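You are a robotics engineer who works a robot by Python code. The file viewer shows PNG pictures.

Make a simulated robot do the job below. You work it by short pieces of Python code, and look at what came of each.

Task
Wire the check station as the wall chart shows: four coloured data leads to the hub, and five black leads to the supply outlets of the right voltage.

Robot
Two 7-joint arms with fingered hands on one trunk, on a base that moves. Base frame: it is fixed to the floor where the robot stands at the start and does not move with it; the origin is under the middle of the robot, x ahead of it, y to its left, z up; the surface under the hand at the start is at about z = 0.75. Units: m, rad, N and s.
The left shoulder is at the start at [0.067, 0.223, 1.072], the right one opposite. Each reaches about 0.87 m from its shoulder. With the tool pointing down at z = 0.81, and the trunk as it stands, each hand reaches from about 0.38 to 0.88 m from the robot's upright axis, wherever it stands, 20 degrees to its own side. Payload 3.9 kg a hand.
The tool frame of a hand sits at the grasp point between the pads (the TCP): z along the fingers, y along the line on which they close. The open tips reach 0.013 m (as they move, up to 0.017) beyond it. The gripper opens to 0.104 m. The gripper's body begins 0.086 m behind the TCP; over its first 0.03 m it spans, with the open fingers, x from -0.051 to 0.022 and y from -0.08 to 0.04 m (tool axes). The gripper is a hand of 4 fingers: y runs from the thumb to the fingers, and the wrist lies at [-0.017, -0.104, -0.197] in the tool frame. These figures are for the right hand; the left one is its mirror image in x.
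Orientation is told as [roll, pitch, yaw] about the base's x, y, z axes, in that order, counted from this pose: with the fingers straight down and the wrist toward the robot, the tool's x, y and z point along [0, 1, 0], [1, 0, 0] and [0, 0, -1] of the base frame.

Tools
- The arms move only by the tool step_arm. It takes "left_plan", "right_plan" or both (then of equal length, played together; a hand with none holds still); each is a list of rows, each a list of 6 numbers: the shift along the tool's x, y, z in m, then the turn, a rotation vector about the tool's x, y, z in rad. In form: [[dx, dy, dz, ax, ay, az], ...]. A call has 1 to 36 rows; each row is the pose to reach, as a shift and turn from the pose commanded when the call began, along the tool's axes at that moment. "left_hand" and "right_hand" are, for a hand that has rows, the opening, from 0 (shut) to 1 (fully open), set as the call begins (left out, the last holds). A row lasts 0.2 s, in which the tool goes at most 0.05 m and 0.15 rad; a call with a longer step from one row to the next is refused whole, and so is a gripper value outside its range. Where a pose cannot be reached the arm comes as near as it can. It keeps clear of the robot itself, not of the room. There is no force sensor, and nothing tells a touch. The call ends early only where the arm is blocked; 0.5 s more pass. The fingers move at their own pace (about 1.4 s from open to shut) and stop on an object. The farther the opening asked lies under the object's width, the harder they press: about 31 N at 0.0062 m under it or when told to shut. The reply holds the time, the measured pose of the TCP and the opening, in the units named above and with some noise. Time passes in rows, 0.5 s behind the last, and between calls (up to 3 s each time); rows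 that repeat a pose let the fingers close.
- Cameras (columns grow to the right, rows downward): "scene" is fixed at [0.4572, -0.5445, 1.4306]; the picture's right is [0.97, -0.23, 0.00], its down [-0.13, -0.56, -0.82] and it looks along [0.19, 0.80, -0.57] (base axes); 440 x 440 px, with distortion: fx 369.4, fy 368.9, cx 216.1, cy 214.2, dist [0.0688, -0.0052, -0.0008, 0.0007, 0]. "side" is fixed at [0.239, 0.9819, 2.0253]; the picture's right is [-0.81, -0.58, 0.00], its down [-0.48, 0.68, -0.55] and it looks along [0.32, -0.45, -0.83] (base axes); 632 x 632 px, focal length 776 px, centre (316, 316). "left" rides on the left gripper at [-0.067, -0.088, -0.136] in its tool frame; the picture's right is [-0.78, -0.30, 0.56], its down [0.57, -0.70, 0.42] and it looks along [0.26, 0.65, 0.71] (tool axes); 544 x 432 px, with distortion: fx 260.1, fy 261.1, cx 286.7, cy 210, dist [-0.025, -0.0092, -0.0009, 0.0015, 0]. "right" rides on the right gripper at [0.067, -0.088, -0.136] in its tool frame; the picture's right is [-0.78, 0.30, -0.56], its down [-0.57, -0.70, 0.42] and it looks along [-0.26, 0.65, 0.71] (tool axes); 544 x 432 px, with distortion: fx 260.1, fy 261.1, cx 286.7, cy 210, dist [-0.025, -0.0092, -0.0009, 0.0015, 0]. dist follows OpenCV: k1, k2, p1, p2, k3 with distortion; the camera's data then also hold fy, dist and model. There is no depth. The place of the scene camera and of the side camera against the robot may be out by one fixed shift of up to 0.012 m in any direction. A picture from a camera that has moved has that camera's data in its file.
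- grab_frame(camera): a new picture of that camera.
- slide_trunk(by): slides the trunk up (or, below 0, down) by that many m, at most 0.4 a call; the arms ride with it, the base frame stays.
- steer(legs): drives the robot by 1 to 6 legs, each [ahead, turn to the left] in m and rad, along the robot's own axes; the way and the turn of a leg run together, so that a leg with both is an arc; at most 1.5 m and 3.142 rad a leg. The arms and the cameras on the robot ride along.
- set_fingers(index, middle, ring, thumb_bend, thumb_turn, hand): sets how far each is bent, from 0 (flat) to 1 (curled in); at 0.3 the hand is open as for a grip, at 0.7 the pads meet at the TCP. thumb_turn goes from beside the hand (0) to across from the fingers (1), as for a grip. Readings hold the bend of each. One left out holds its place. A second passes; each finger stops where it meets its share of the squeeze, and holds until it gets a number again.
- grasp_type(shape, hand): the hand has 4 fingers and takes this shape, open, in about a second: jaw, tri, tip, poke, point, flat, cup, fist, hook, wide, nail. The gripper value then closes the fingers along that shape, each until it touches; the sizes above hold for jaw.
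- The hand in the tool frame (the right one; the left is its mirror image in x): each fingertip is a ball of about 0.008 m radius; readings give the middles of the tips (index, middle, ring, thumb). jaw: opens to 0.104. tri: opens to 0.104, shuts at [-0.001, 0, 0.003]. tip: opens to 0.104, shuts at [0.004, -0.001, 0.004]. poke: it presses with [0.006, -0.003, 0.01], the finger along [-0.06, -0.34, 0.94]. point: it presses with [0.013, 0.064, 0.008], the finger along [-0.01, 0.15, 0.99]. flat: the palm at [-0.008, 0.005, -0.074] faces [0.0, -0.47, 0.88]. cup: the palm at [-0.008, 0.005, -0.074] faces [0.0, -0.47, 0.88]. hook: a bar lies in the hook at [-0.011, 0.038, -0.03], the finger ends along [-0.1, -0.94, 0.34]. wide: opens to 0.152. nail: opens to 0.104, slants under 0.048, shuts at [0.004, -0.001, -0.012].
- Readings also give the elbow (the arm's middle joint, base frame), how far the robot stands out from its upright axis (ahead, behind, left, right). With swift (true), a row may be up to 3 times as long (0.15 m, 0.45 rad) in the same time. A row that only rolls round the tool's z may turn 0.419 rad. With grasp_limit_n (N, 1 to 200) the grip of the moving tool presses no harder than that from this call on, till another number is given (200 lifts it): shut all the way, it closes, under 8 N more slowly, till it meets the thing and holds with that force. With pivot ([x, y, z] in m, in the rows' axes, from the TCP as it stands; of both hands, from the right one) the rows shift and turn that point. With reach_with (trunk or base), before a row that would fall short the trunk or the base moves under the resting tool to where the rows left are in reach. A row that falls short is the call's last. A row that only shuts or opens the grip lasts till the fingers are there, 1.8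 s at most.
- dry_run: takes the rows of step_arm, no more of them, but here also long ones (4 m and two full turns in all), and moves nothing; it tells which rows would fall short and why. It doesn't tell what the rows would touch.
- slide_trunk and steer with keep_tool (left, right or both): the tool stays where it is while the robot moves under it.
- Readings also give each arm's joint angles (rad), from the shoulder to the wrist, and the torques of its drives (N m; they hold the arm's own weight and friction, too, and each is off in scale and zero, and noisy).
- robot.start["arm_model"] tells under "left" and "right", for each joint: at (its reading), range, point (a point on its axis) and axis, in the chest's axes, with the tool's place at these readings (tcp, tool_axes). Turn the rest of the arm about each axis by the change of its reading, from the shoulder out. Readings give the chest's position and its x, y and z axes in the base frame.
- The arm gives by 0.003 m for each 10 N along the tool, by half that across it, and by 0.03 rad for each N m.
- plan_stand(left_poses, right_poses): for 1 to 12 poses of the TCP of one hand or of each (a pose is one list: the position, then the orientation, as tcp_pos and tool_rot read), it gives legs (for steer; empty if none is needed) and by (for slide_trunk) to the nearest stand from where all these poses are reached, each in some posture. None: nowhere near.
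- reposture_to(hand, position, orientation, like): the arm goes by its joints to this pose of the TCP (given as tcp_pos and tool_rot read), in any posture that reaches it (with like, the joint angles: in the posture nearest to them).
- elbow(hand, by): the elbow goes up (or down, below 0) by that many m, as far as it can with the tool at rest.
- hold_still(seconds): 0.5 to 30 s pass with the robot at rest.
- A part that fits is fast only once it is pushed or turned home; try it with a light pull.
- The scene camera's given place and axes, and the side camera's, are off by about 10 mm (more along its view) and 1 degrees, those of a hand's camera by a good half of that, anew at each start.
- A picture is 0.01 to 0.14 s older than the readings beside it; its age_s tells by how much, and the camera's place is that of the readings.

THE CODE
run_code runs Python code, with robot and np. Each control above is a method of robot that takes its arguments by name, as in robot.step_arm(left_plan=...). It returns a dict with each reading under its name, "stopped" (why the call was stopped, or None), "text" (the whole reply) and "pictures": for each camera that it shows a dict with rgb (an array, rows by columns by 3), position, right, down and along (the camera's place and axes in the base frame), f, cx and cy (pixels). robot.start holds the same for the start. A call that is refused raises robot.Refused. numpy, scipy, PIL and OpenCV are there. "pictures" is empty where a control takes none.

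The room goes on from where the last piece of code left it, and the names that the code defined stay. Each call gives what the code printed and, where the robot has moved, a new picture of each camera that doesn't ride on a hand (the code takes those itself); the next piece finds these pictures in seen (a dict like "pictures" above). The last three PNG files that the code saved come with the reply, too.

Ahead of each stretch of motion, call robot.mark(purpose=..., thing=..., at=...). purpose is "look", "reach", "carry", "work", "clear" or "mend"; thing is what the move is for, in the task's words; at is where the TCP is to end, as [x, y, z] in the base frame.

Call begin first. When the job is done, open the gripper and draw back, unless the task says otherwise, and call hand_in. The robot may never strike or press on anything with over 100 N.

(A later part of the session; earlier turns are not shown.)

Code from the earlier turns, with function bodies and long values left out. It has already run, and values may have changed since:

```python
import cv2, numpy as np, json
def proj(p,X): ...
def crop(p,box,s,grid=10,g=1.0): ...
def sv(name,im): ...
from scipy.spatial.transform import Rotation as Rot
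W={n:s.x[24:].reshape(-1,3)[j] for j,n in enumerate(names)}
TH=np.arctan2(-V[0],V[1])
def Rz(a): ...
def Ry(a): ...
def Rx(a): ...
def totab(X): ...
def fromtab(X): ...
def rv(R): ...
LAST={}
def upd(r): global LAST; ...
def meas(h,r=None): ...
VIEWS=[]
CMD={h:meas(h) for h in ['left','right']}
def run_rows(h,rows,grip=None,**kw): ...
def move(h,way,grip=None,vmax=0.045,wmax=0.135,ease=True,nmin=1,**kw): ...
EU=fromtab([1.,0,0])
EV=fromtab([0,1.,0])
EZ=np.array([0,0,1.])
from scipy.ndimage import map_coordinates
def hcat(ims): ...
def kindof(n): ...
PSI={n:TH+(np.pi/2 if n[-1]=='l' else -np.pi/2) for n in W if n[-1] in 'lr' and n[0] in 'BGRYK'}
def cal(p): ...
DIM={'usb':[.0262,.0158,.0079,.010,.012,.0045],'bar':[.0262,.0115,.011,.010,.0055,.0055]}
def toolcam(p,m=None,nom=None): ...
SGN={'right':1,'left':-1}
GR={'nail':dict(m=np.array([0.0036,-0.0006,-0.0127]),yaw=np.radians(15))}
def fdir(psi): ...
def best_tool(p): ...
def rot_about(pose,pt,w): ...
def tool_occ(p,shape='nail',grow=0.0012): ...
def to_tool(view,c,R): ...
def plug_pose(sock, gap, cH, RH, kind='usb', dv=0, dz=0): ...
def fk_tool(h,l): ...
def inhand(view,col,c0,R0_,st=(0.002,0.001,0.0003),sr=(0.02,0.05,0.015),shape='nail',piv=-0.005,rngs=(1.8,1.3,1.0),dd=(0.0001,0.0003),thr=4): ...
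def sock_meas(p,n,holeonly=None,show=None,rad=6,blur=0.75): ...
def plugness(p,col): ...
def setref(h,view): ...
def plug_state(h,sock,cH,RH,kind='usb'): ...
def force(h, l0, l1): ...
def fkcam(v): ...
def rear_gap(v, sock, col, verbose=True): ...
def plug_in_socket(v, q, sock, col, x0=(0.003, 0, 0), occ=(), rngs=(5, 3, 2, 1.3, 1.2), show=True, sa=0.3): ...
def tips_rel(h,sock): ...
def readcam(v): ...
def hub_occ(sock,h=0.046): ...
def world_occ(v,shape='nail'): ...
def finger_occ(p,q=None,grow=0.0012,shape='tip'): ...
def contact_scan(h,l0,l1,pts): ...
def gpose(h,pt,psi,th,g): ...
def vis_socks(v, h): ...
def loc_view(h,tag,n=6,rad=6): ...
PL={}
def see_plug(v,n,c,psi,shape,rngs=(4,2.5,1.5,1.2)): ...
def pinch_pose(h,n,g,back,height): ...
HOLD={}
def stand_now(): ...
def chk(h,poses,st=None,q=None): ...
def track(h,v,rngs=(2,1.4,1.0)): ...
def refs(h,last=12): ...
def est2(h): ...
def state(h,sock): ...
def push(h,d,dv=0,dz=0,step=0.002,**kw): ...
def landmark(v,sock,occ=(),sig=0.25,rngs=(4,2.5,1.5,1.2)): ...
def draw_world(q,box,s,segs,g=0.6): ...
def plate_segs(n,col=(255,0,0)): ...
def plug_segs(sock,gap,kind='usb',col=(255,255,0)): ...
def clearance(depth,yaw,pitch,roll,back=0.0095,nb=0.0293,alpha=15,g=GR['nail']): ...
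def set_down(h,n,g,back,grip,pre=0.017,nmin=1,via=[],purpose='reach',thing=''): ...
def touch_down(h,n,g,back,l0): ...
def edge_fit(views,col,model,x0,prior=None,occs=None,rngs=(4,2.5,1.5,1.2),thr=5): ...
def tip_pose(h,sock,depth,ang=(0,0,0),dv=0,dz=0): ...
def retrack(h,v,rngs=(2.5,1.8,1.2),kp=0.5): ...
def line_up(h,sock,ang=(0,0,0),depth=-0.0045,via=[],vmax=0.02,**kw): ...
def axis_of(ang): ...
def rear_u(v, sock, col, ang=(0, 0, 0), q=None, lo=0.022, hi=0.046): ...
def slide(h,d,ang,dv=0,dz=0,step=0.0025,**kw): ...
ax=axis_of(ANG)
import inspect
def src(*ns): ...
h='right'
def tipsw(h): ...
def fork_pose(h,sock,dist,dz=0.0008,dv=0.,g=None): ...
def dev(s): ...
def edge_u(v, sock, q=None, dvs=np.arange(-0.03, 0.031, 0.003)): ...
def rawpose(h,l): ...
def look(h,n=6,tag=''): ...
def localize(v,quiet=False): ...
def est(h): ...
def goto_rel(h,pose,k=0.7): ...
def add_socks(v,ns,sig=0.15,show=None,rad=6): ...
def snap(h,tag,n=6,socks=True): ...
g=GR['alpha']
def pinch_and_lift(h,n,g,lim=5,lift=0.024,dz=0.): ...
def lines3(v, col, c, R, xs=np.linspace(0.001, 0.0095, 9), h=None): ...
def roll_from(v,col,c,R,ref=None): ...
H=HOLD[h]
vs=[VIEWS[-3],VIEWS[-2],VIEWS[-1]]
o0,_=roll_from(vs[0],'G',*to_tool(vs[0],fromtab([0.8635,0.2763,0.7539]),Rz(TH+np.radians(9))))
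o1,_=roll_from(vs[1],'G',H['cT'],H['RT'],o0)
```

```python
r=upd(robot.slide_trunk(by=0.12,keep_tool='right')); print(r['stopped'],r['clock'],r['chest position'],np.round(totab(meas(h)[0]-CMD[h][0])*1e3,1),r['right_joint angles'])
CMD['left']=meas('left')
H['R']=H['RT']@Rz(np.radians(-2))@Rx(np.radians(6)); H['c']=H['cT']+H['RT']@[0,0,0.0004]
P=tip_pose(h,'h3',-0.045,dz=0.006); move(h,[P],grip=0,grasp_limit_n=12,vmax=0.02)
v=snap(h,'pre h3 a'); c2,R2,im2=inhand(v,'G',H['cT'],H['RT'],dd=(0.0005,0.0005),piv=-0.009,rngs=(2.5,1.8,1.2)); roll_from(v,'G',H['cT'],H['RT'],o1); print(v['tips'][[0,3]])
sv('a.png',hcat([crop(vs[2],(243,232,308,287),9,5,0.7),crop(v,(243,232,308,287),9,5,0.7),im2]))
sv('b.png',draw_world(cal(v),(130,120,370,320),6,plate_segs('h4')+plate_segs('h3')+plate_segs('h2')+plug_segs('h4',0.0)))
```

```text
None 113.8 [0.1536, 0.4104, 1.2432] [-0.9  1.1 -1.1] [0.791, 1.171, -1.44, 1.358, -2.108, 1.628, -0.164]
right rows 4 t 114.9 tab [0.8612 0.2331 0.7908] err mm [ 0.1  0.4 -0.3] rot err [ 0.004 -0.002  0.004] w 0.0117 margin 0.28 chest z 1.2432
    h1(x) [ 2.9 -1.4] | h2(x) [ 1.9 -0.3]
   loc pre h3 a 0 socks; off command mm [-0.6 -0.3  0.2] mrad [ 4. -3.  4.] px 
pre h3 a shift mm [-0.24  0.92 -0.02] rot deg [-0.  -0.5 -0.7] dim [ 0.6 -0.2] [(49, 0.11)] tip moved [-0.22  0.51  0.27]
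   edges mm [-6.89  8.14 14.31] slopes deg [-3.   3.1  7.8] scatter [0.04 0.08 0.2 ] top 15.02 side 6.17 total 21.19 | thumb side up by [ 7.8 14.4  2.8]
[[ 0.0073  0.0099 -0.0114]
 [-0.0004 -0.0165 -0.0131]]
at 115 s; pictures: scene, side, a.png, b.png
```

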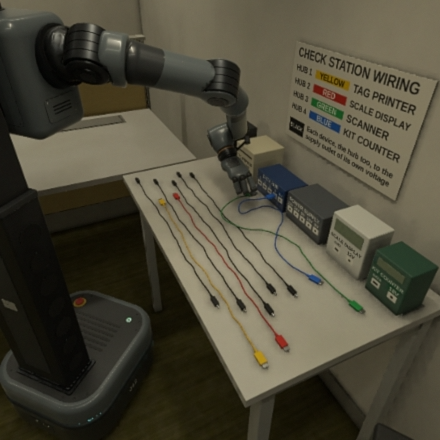

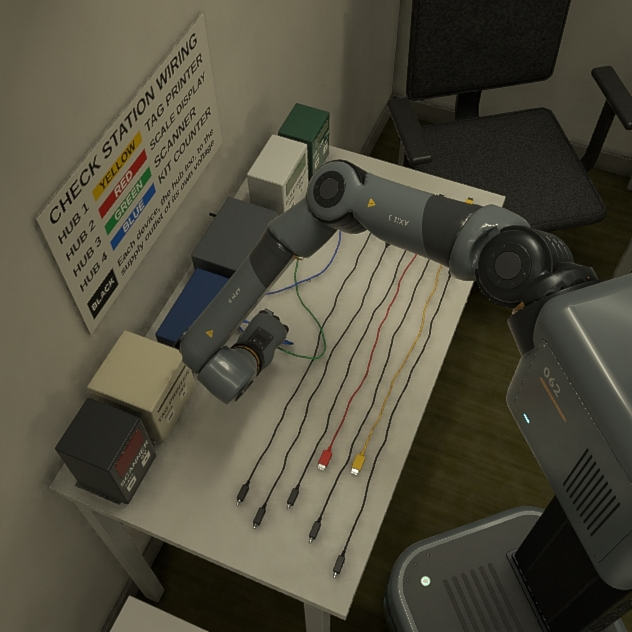

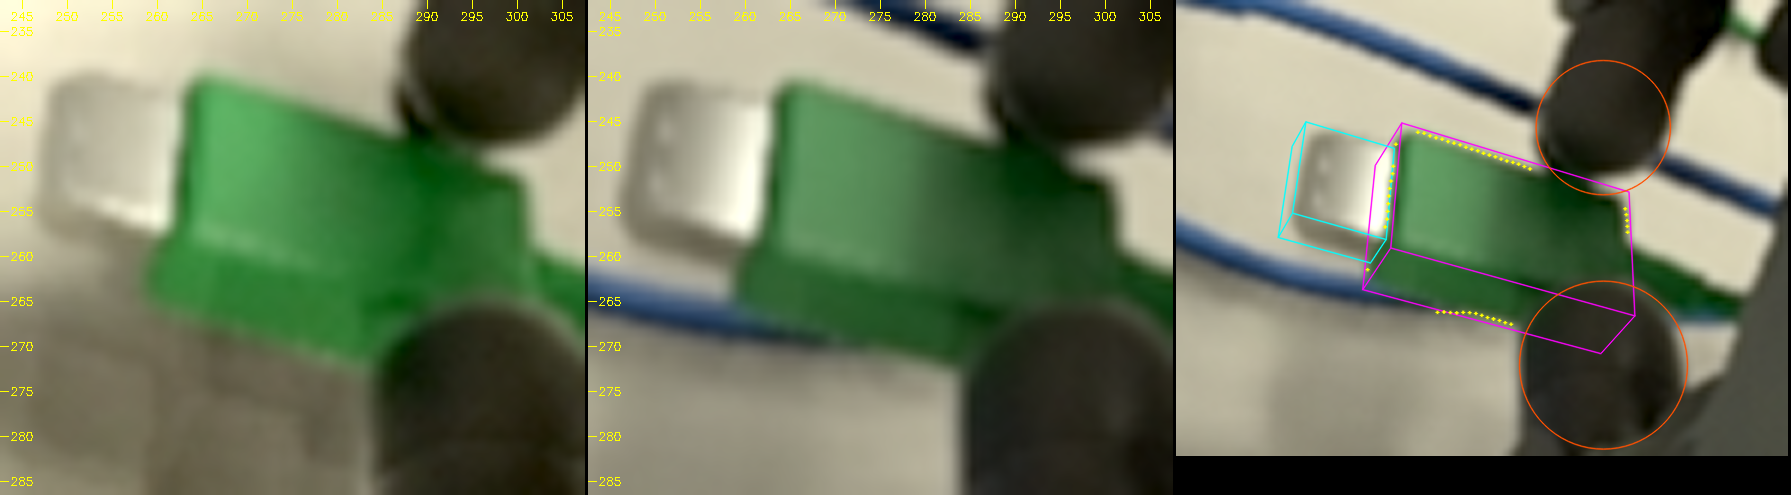

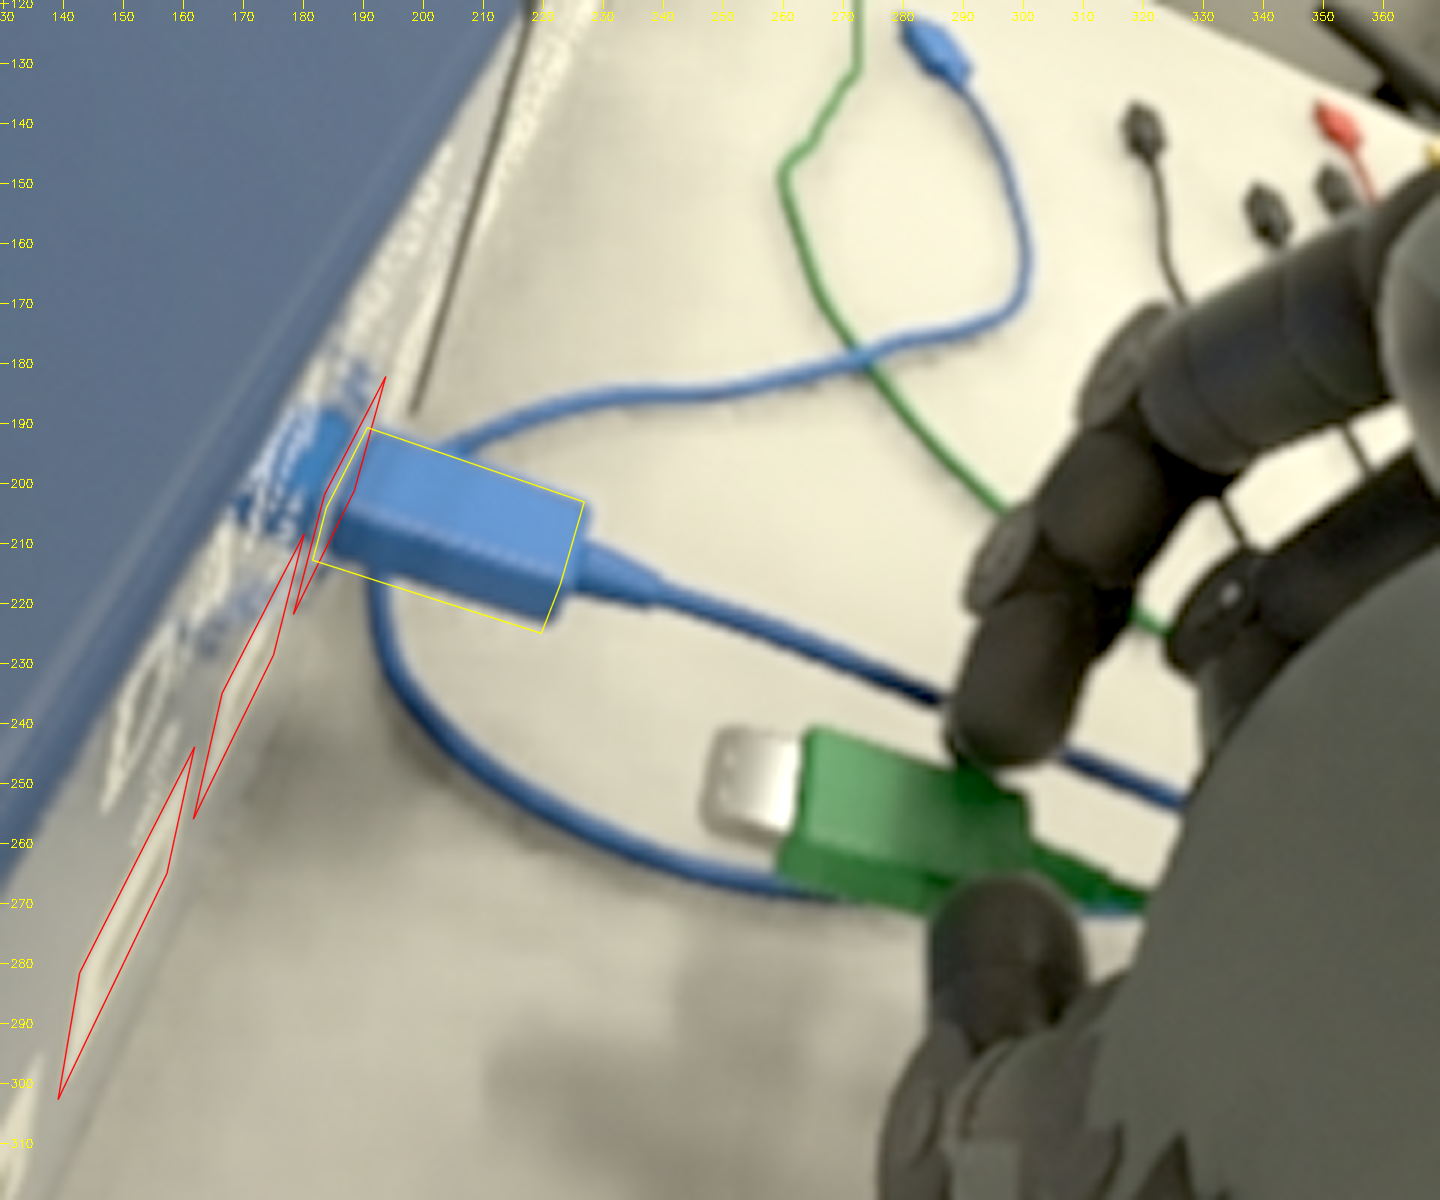

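```python
def set_hold(h,yaw=0.,roll=0.,pitch=0.,dtip=(0,0,0)):
    H=HOLD[h]; dm=DIM[kindof(H['n'])]; L=dm[0]/2+dm[3]; tip=H['cT']+H['RT']@(np.array([L,0,0])+dtip)
    H['R']=H['RT']@Rz(np.radians(yaw))@Ry(np.radians(pitch))@Rx(np.radians(roll)); H['c']=tip-H['R'][:,0]*L
def state(h,sock):
    H=HOLD[h]; tp,tR=est(h); c=tp+tR@H['c']; R=tR@H['R']; dm=DIM[kindof(H['n'])]; e=totab(c+R[:,0]*(dm[0]/2+dm[3])-W[sock])
    print('   tip depth %.1f lat %.2f up %.2f'%tuple(e*1e3),'rpy',np.round(np.degrees(Rot.from_matrix(Rz(-TH)@R).as_euler('xyz')),1)); return e
set_hold(h,yaw=-1,roll=4)
move(h,[goto_rel(h,tip_pose(h,'h3',-0.004),0.6)],vmax=0.02)
v=snap(h,'at h3 a',socks=False); e=state(h,'h3'); l0=LAST
print(np.round((tipsw(h)-totab(W['h3']))*1e3,1).tolist())
sv('b.png',draw_world(cal(v),(200,170,370,320),6,plate_segs('h4')+plate_segs('h3')+plug_segs('h3',0.014,col=(255,0,255))+plug_segs('h4',0.0)))
```

```text
right rows 4 t 115.9 tab [0.9025 0.2331 0.7849] err mm [ 0.2  0.3 -0.4] rot err [ 0.003 -0.002  0.001] w 0.0117 margin 0.33 chest z 1.2432
   loc at h3 a 0 socks; off command mm [-0.3  0.4 -0.3] mrad [ 3. -1.  1.] px 
   tip depth -4.0 lat 0.51 up -0.39 rpy [ 0.1  0.1 -0.1]
[[-35.6, -9.9, 9.7], [-37.3, 16.8, 3.1]]
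at 116 s; pictures: scene, side, b.png
```

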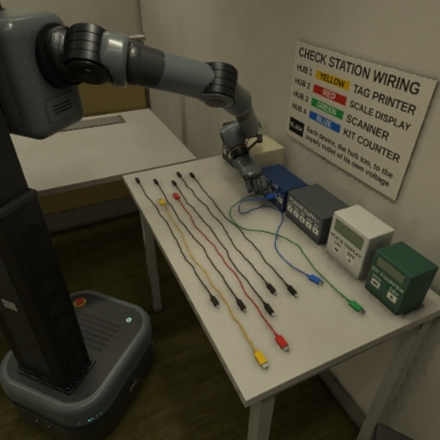

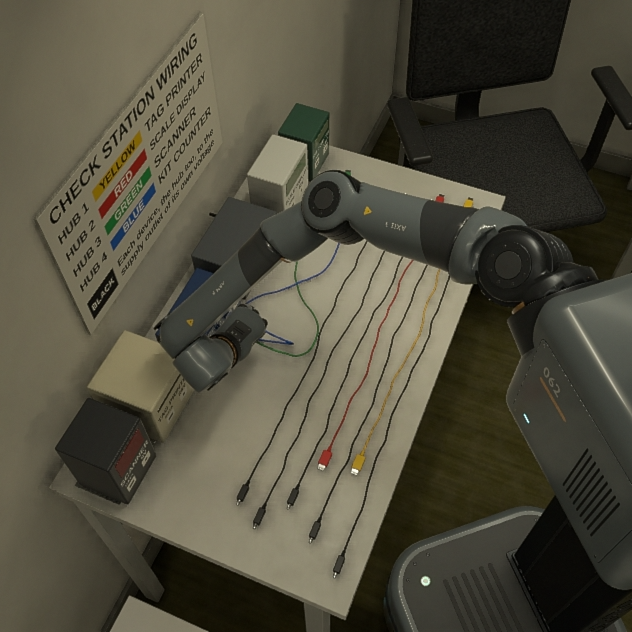

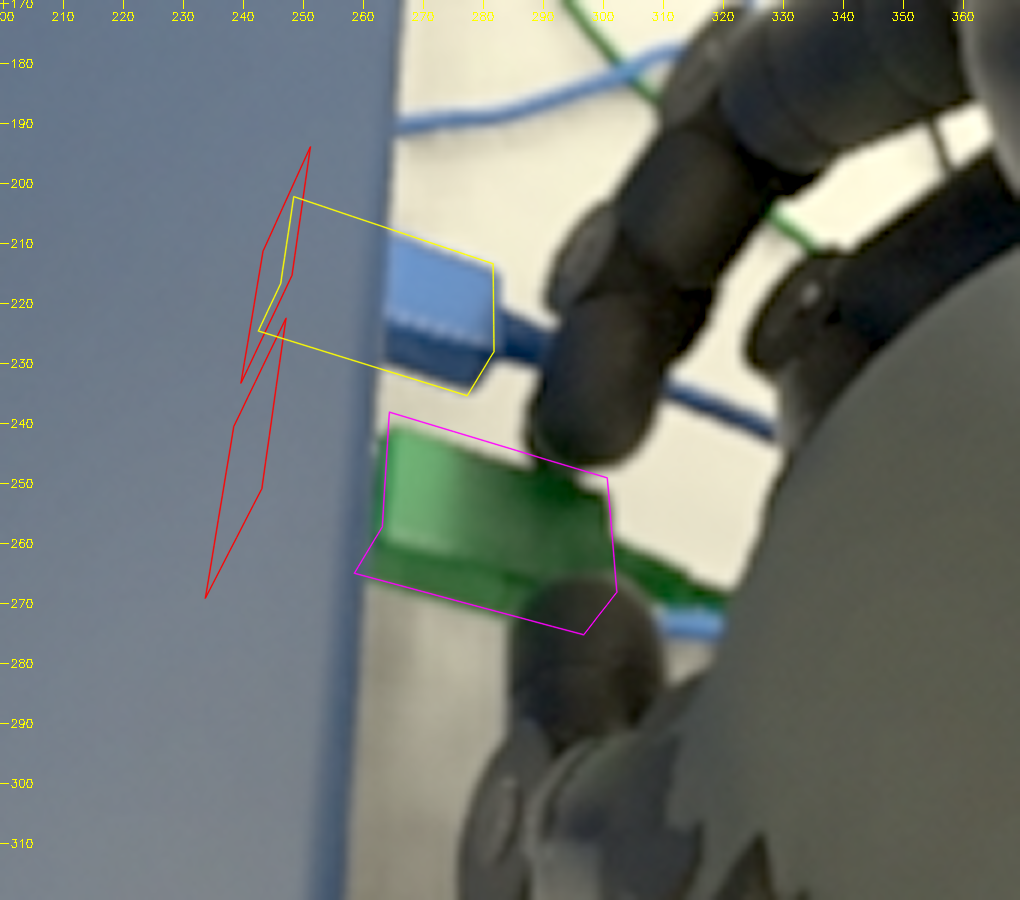

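```python
PLs=dict(PL)
for i,n,c0,ps in ((7,'Bl',W['Bl'],PSI['Bl']),(8,'Bl',W['Bl'],PSI['Bl']),(10,'Bl',W['Bl'],PSI['Bl']),(46,'Gl',fromtab([0.859,0.279,0.754]),TH+np.radians(12.4)),(47,'Gl',fromtab([0.859,0.279,0.754]),TH+np.radians(12.4))):
    vv=VIEWS[i]; tp,tR=best_tool(vv); m=tp+tR@vv['tips'][[0,3]].mean(0); c0=m+fdir(ps)*0.009; c0[2]=0.754
    print(vv['tag']); see_plug(vv,n,c0,ps,'nail',rngs=(8,6,4,2.5,1.5,1.2))
PL.update(PLs)
tc=toolcam(v); im=crop(v,(270,200,330,300),9,10,0.5)
for k,r_ in ((0,0.007),(3,0.008)):
    T=v['tips'][k]; uv=proj(tc,T)[0]; rr=260*r_/np.linalg.norm(T-tc['position']); cv2.circle(im,(int((uv[0]-270+.5)*9),int((uv[1]-200+.5)*9)),int(rr*9),(255,128,0),1)
sv('a.png',im)
```

```text
down Bl
   plug Bl [0.847  0.5162 0.7539] moved [-0.2 -3.3] yaw 94.6 (82, 0.06, [1.0, 0.5]) tips [[-7.2, -23.1, 4.5], [-4.1, 22.2, 5.6]]
pinch Bl
   plug Bl [0.8462 0.5162 0.7539] moved [ 0.8 -4.5] yaw 96.4 (45, 0.04, [1.0, 0.5]) tips [[-5.2, -13.8, 4.3], [-3.7, 14.9, 7.1]]
pinch2 Bl
   plug Bl [0.8434 0.5165 0.7539] moved [ 0.4 -4.1] yaw 98.6 (44, 0.06, [1.0, 0.6]) tips [[-6.1, -14.5, 3.5], [-3.7, 15.3, 4.7]]
down Gl
   plug Gl [0.8591 0.2793 0.7539] moved [0.2 2.1] yaw 9.4 (72, 0.17, [0.3, 0.3]) tips [[-11.3, -22.7, 3.5], [-7.6, 17.7, 4.1]]
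pinch Gl
   plug Gl [0.859  0.2786 0.7539] moved [ 0.2 -1.5] yaw 13.0 (51, 0.14, [0.7, 0.6]) tips [[-11.1, -13.3, 4.0], [-6.6, 16.6, 4.5]]
at 116 s; pictures: a.png
```

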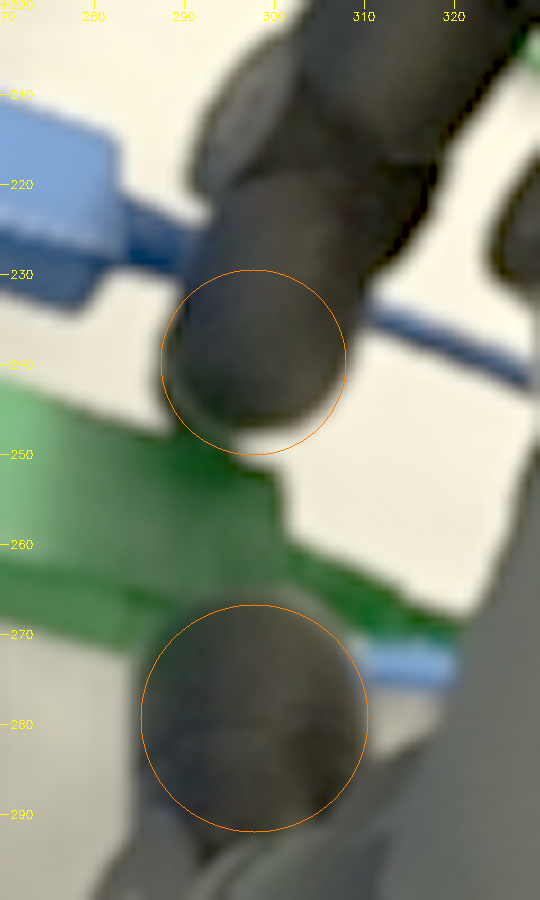

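```python
robot.mark(purpose='work',thing='green data lead plug: push into hub 3',at=[float(x) for x in CMD[h][0]+EU*0.016])
p0,R0=CMD[h]; a=p0+EU*0.003-EV*0.0006+EZ*0.0005
move(h,[(a,R0),(a+EU*0.007,R0)],vmax=0.0025,ease=False)
def report(h,sock,tag,l0,box=(240,200,330,300),s=6):
    v=snap(h,tag,4,socks=False); print('   F',force(h,l0,LAST),'tips tool',np.round(v['tips'][[0,3]]*1e3,1).tolist()); state(h,sock); return v,crop(v,box,s,10,0.6)
v1,im1=report(h,'h3','in h3 a',l0)
sv('a.png',hcat([crop(v,(240,200,330,300),6,10,0.6),im1]))
```

```text
right rows 5 t 117.4 tab [0.9121 0.2331 0.7853] err mm [-0.3  0.9 -0.5] rot err [-0.095 -0.367 -1.533] w 0.0108 margin 0.34 chest z 1.2432
   loc in h3 a 0 socks; off command mm [-0.7  0.8 -0.4] mrad [ -1.  -7. -13.] px 
   F [-1.2  0.3 -0.7] tips tool [[7.3, 9.9, -11.4], [-0.4, -16.5, -13.1]]
   tip depth 5.7 lat -0.13 up 0.13 rpy [-0.1 -0.3 -0.9]
at 117 s; pictures: scene, side, a.png
```

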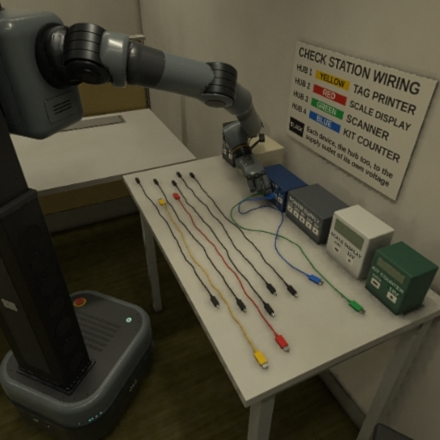

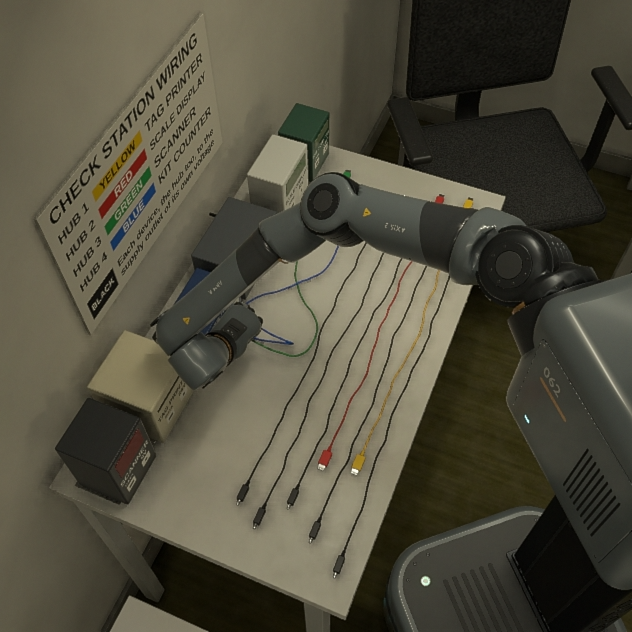

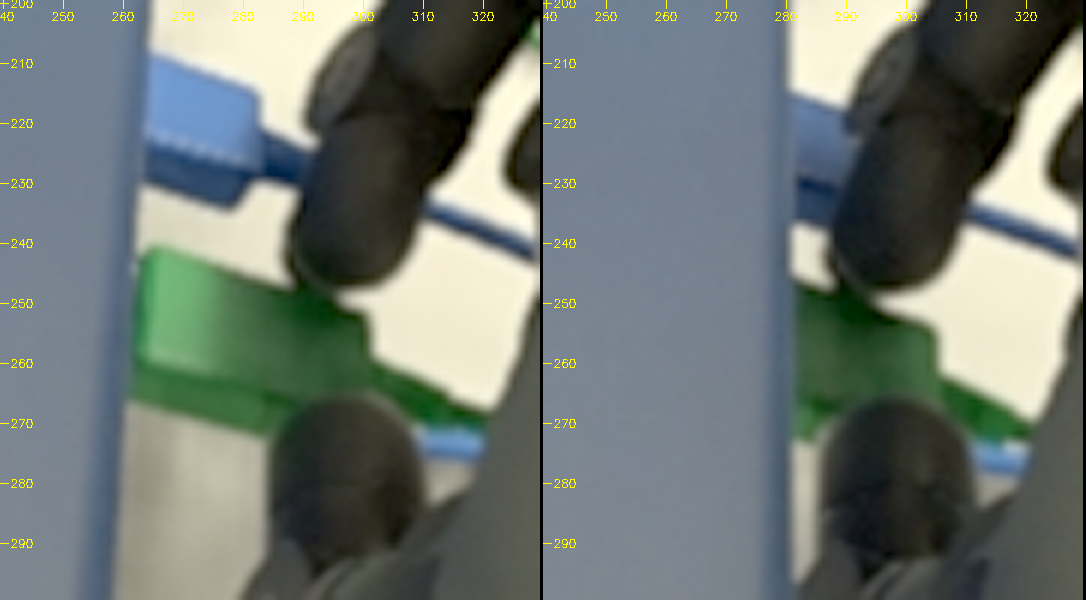

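```python
R0=np.array([[0,1,0],[1,0,0],[0,0,-1.]]).T
print(np.round(rv(meas(h)[1]@CMD[h][1].T),3))
def rear_in_hand(v,col,lo=0.004,hi=0.024):
    # where the plug's rear face is seen, mm behind the centre that the hold assumes (13.3 = not slipped)
    h=v['hand']; H=HOLD[h]; tc=toolcam(v); dm=DIM[kindof(col)]; F=plugness(v,col); s=SGN[h]; gs=np.arange(lo,hi,0.0001); sc=np.zeros(len(gs))
    for y in -s*(np.linspace(0.003,0.0055,4) if dm[4]>0.008 else np.linspace(0.002,0.004,3)):
        X=H['c']+H['R'][:,1]*y+H['R'][:,2]*(dm[2]/2-0.0006)-H['R'][:,0]*gs[:,None]; e=H['R'][:,0]*0.0003
        sc+=map_coordinates(F,proj(tc,X+e).T[::-1],order=3,prefilter=False)-map_coordinates(F,proj(tc,X-e).T[::-1],order=3,prefilter=False)
    return round(float(gs[sc.argmax()]*1e3),1)
print(rear_in_hand(v,'G'),rear_in_hand(v1,'G'))
localize(v1); state(h,'h3')
run_rows(h,[[0.]*6],grip=0,grasp_limit_n=30)
v2,im2=report(h,'h3','in h3 b',l0); print(rear_in_hand(v2,'G'))
sv('a.png',hcat([im1,im2]))
```

```text
[ 0.004 -0.003  0.003]
14.8 17.8
   loc in h3 a 0 socks; off command mm [-0.7  0.8 -0.4] mrad [ 2. -4.  1.] px 
   tip depth 5.7 lat 0.33 up 0.06 rpy [ 0.  -0.1 -0.1]
right rows 1 t 118.0 tab [0.9121 0.2329 0.7855] err mm [-0.3  0.7 -0.3] rot err [ 0.003 -0.004  0.001] w 0.0095 margin 0.34 chest z 1.2432
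   loc in h3 b 0 socks; off command mm [-0.7  0.7 -0.3] mrad [ 2. -5. -0.] px 
   F [-1.1  0.4 -0.1] tips tool [[7.6, 10.9, -10.8], [0.2, -15.5, -13.3]]
   tip depth 5.7 lat 0.13 up 0.21 rpy [ 0.  -0.2 -0.2]
17.2
at 118 s; pictures: scene, side, a.png
```

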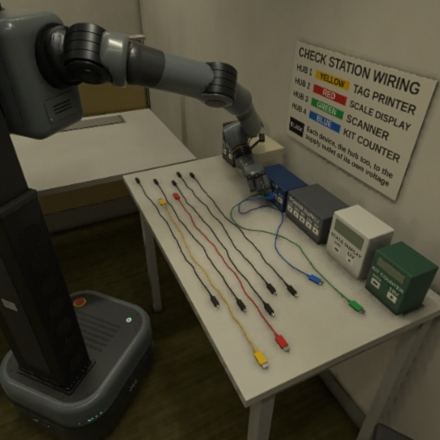

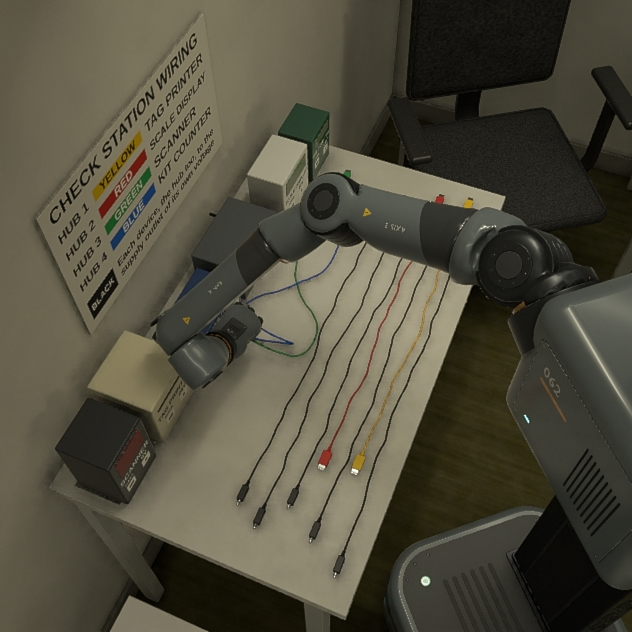

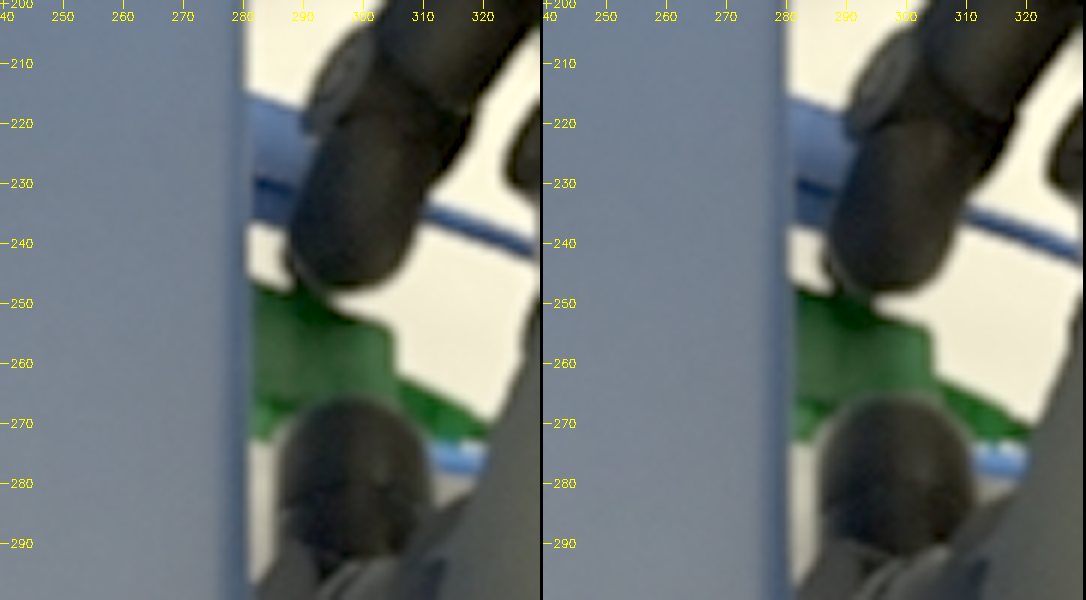

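```python
push(h,0.004,step=0.002)
v3,im3=report(h,'h3','in h3 c',l0); print(rear_in_hand(v3,'G'),edge_u(v3,'h3',cal(v3)),edge_u(v2,'h3',cal(v2)),edge_u(v,'h3',cal(v)))
sv('a.png',hcat([im2,im3]))
```

```text
right rows 2 t 119.0 tab [0.9136 0.2327 0.7868] err mm [-2.7  0.5  1. ] rot err [ 0.003 -0.002  0.001] w 0.0085 margin 0.34 chest z 1.2422
   loc in h3 c 0 socks; off command mm [-2.8  0.6  0.4] mrad [ 3. -3. -1.] px 
   F [-5.2  0.   0.4] tips tool [[7.6, 10.9, -10.8], [-0.9, -15.8, -12.3]]
   tip depth 7.6 lat 0.05 up 0.86 rpy [ 0.  -0.1 -0.2]
18.1 (-0.4, 17) (-0.7, 17) (-0.7, 16)
at 119 s; pictures: scene, side, a.png
```

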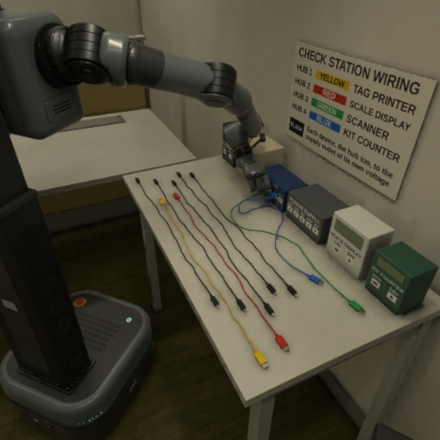

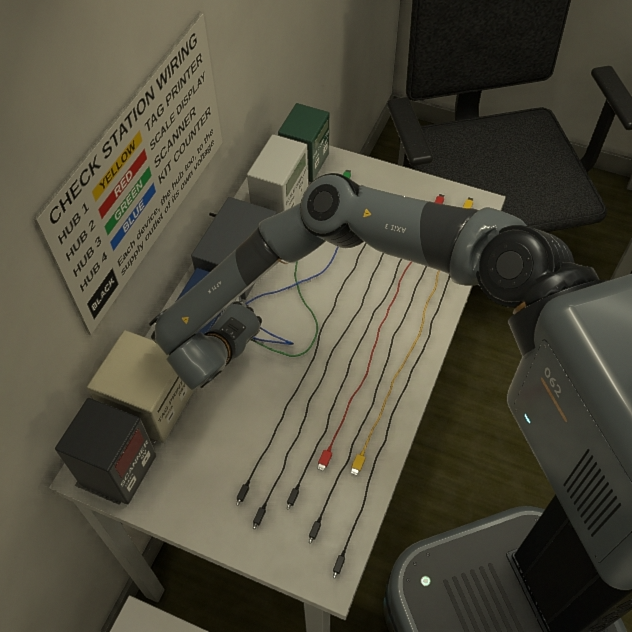

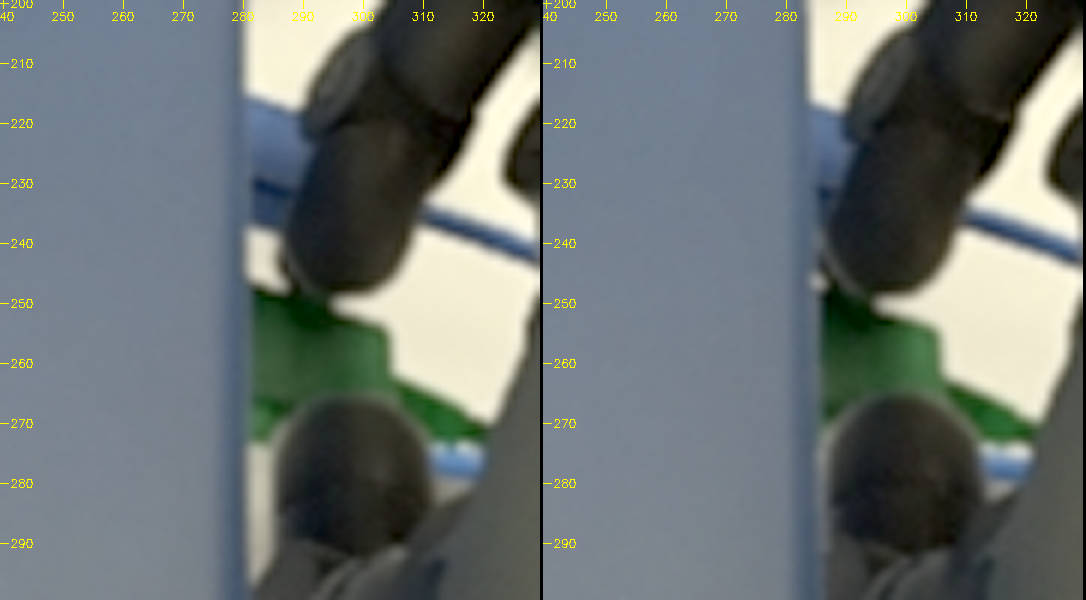

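```python
push(h,0.004,dv=-0.0003,dz=-0.0004,step=0.002)
v4,im4=report(h,'h3','in h3 d',l0); print(rear_in_hand(v4,'G'),edge_u(v4,'h3',cal(v4)))
sv('a.png',hcat([im3,im4]))
```

```text
right rows 3 t 119.9 tab [0.9152 0.2331 0.7869] err mm [-5.2  1.3  1.5] rot err [0.004 0.    0.002] w 0.0078 margin 0.35 chest z 1.2418
   loc in h3 d 0 socks; off command mm [-5.8  1.   0.6] mrad [ 3. -1.  0.] px 
   F [-10.    0.1   1.7] tips tool [[7.6, 10.9, -10.8], [-1.9, -15.1, -13.7]]
   tip depth 8.6 lat 0.17 up 0.63 rpy [ 0.1  0.  -0.1]
19.4 (0.5, 17)
at 120 s; pictures: scene, side, a.png
```

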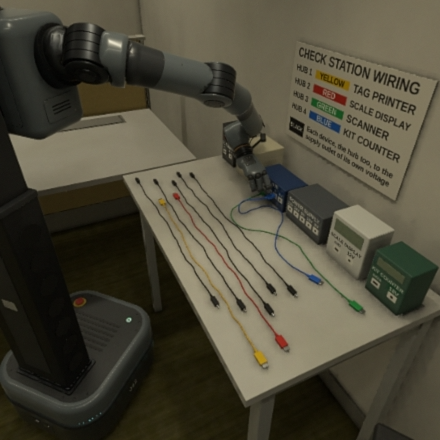

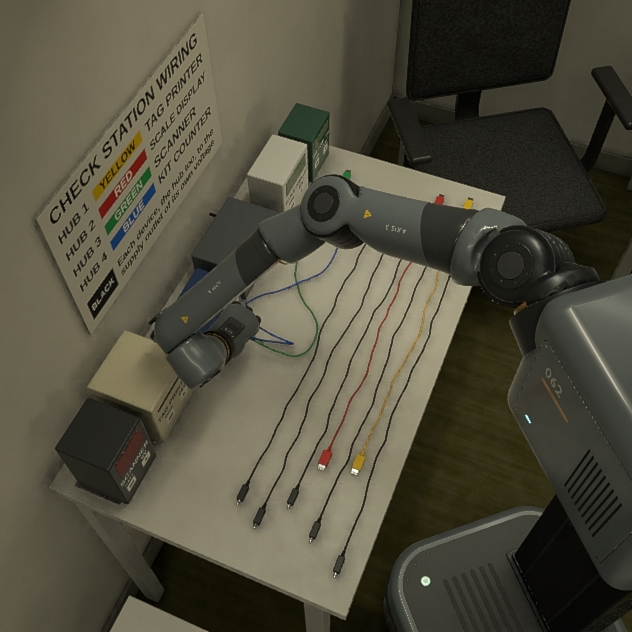

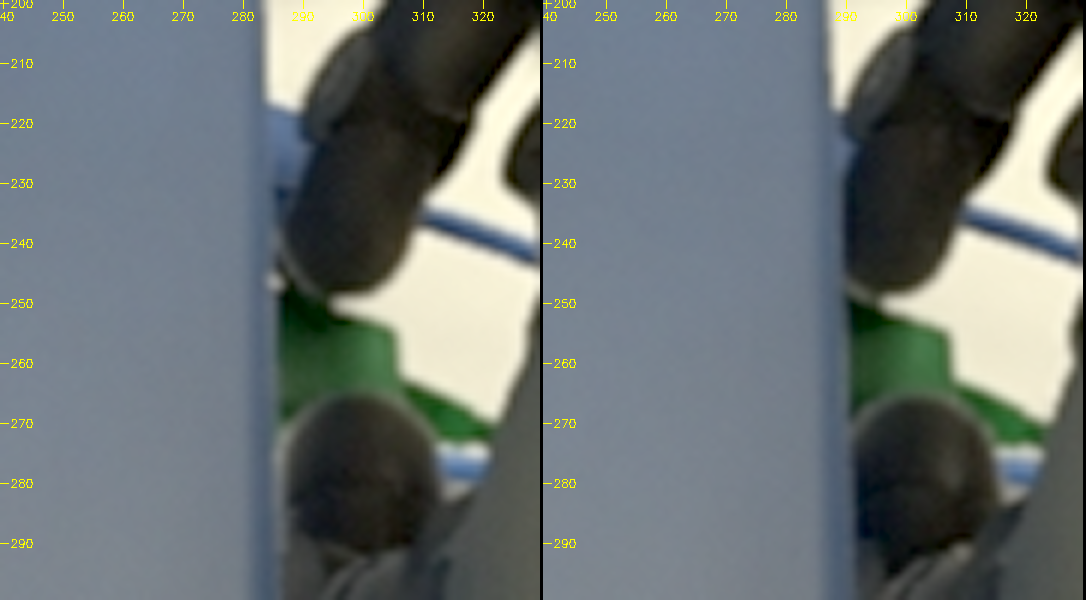

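```python
push(h,0.004,dv=-0.0004,dz=-0.0004,step=0.002)
v5,im5=report(h,'h3','in h3 e',l0); print(rear_in_hand(v5,'G',hi=0.028),edge_u(v5,'h3',cal(v5)))
sv('a.png',hcat([im4,im5]))
```

```text
right rows 3 t 120.8 tab [0.918  0.2317 0.7853] err mm [-6.4  0.2  0.3] rot err [0.004 0.001 0.002] w 0.007 margin 0.35 chest z 1.2429
   loc in h3 e 0 socks; off command mm [-6.6  1.5  0.6] mrad [3. 0. 1.] px 
   F [-14.9   0.1  -0.2] tips tool [[7.6, 10.9, -10.8], [-3.3, -15.0, -14.0]]
   tip depth 11.8 lat 0.29 up 0.17 rpy [ 0.1  0.1 -0.1]
20.2 (-0.9, 18)
at 121 s; pictures: scene, side, a.png
```

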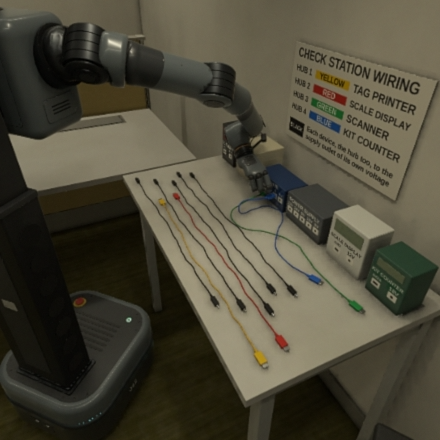

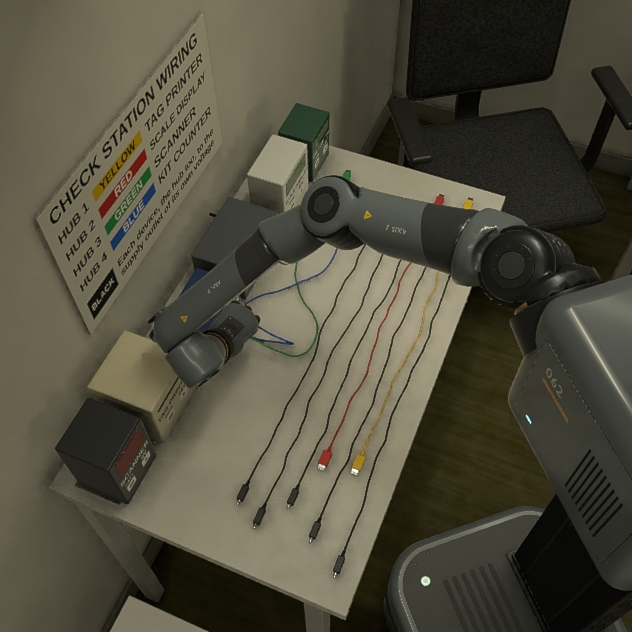

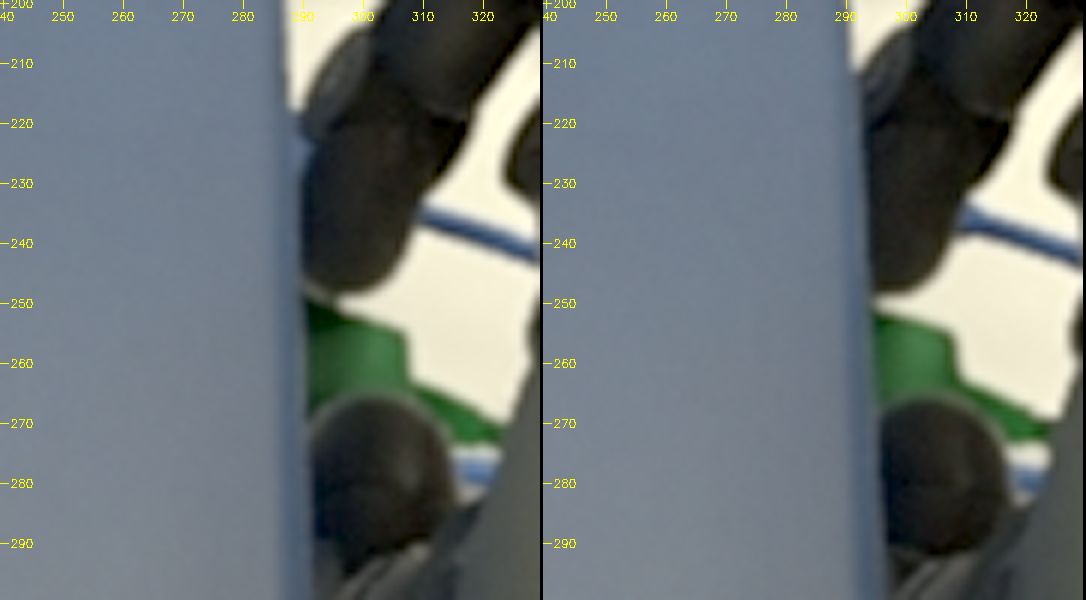

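```python
def wiggle(h,d,a=0.0012,b=0.0006,dv=0,dz=0,**kw):
    p0,Ra=CMD[h]; rows=[]
    for k,(f_,y,z) in enumerate(((0.3,1,1),(0.55,-1,-1),(0.8,-0.6,0.8),(0.95,0.6,-0.6),(1,0,0))):
        rows.append([float(x) for x in np.r_[Ra.T@(EU*d*f_+EV*(a*y+dv*f_)+EZ*(b*z+dz*f_)),0,0,0]])
    return run_rows(h,rows,**kw)
wiggle(h,0.004,a=0.002,b=0.0012)
v6,im6=report(h,'h3','in h3 f',l0); print(rear_in_hand(v6,'G',hi=0.028),edge_u(v6,'h3',cal(v6)))
sv('a.png',hcat([im5,im6]))
```

```text
right rows 5 t 121.9 tab [0.9213 0.2325 0.7855] err mm [-7.1  1.1  0.5] rot err [0.004 0.003 0.005] w 0.0065 margin 0.35 chest z 1.2429
   loc in h3 f 0 socks; off command mm [-7.   1.8  0.7] mrad [3. 1. 2.] px 
   F [-15.   -0.1   1.3] tips tool [[9.0, 10.7, -10.1], [-3.2, -14.8, -12.4]]
   tip depth 15.4 lat 0.70 up 0.19 rpy [ 0.1  0.2 -0. ]
22.9 (0.8, 19)
at 122 s; pictures: scene, side, a.png
```

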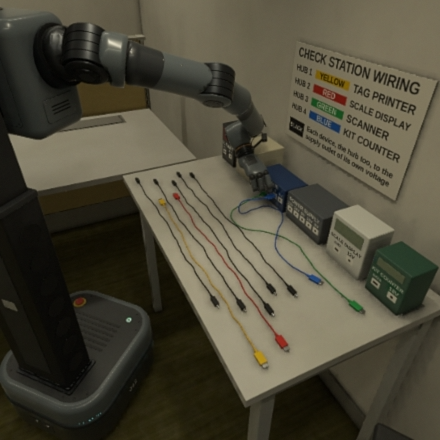

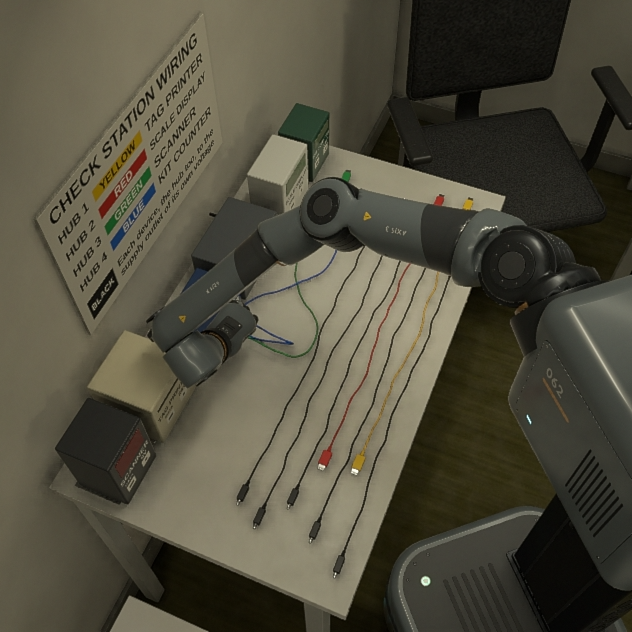

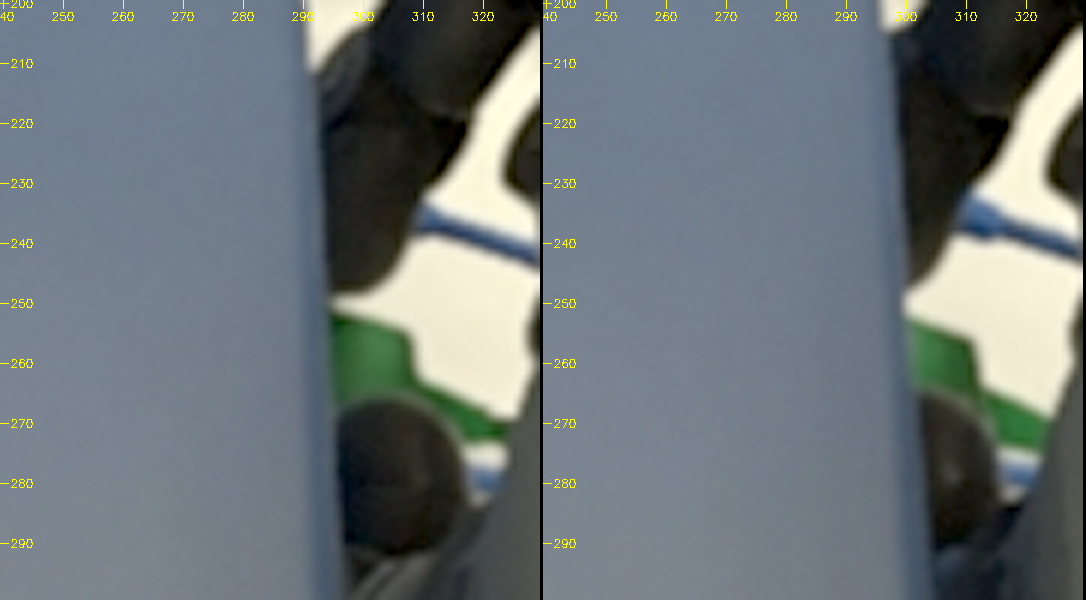

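```python
GR['fork']['m']=np.array([0.0042,-0.0003,-0.01245])
GR['forkn']=dict(GR['fork'],roll=np.radians(13),yaw=np.radians(25))
robot.mark(purpose='work',thing='green data lead plug: press home in hub 3',at=[float(x) for x in fork_pose(h,'h3',0.034,g=GR['forkn'])[0]])
push(h,-0.007,dv=0.001,step=0.004)
p0,Ra=CMD[h]
P2=fork_pose(h,'h3',0.042,0.0012,0.001,g=GR['forkn'])
run_rows(h,[[0.]*6],grip=0.19)
move(h,[(p0-EU*0.016+EZ*0.001,Ra),P2],vmax=0.012)
v7=snap(h,'fork h3',socks=False); print(np.round((tipsw(h)-totab(W['h3']))*1e3,1).tolist(),edge_u(v7,'h3',cal(v7)),rear_u(v7,'h3','G',q=cal(v7)))
sv('a.png',draw_world(cal(v7),(190,170,370,320),7,plate_segs('h4')+plate_segs('h3')+plug_segs('h3',0.0,col=(255,0,255))+plug_segs('h4',0.0)))
```

```text
right rows 2 t 122.6 tab [0.9203 0.2338 0.7854] err mm [-1.1  1.3  0.4] rot err [ 0.005 -0.003  0.007] w 0.0068 margin 0.35 chest z 1.2416
right rows 1 t 123.9 tab [0.922  0.232  0.7861] err mm [ 0.6 -0.5  1.1] rot err [ 0.003 -0.003  0.002] w 0.0202 margin 0.35 chest z 1.2424
right rows 6 t 125.4 tab [0.9005 0.2357 0.7785] err mm [0.3 0.4 0.1] rot err [0.001 0.001 0.   ] w 0.0202 margin 0.46 chest z 1.2425
   loc fork h3 0 socks; off command mm [0.6 0.7 0.3] mrad [ 4. -1. -2.] px 
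[[-43.1, -16.3, 3.7], [-38.9, 20.3, -0.2]] (-0.4, 15) (22.0, 6)
at 125 s; pictures: scene, side, a.png
```

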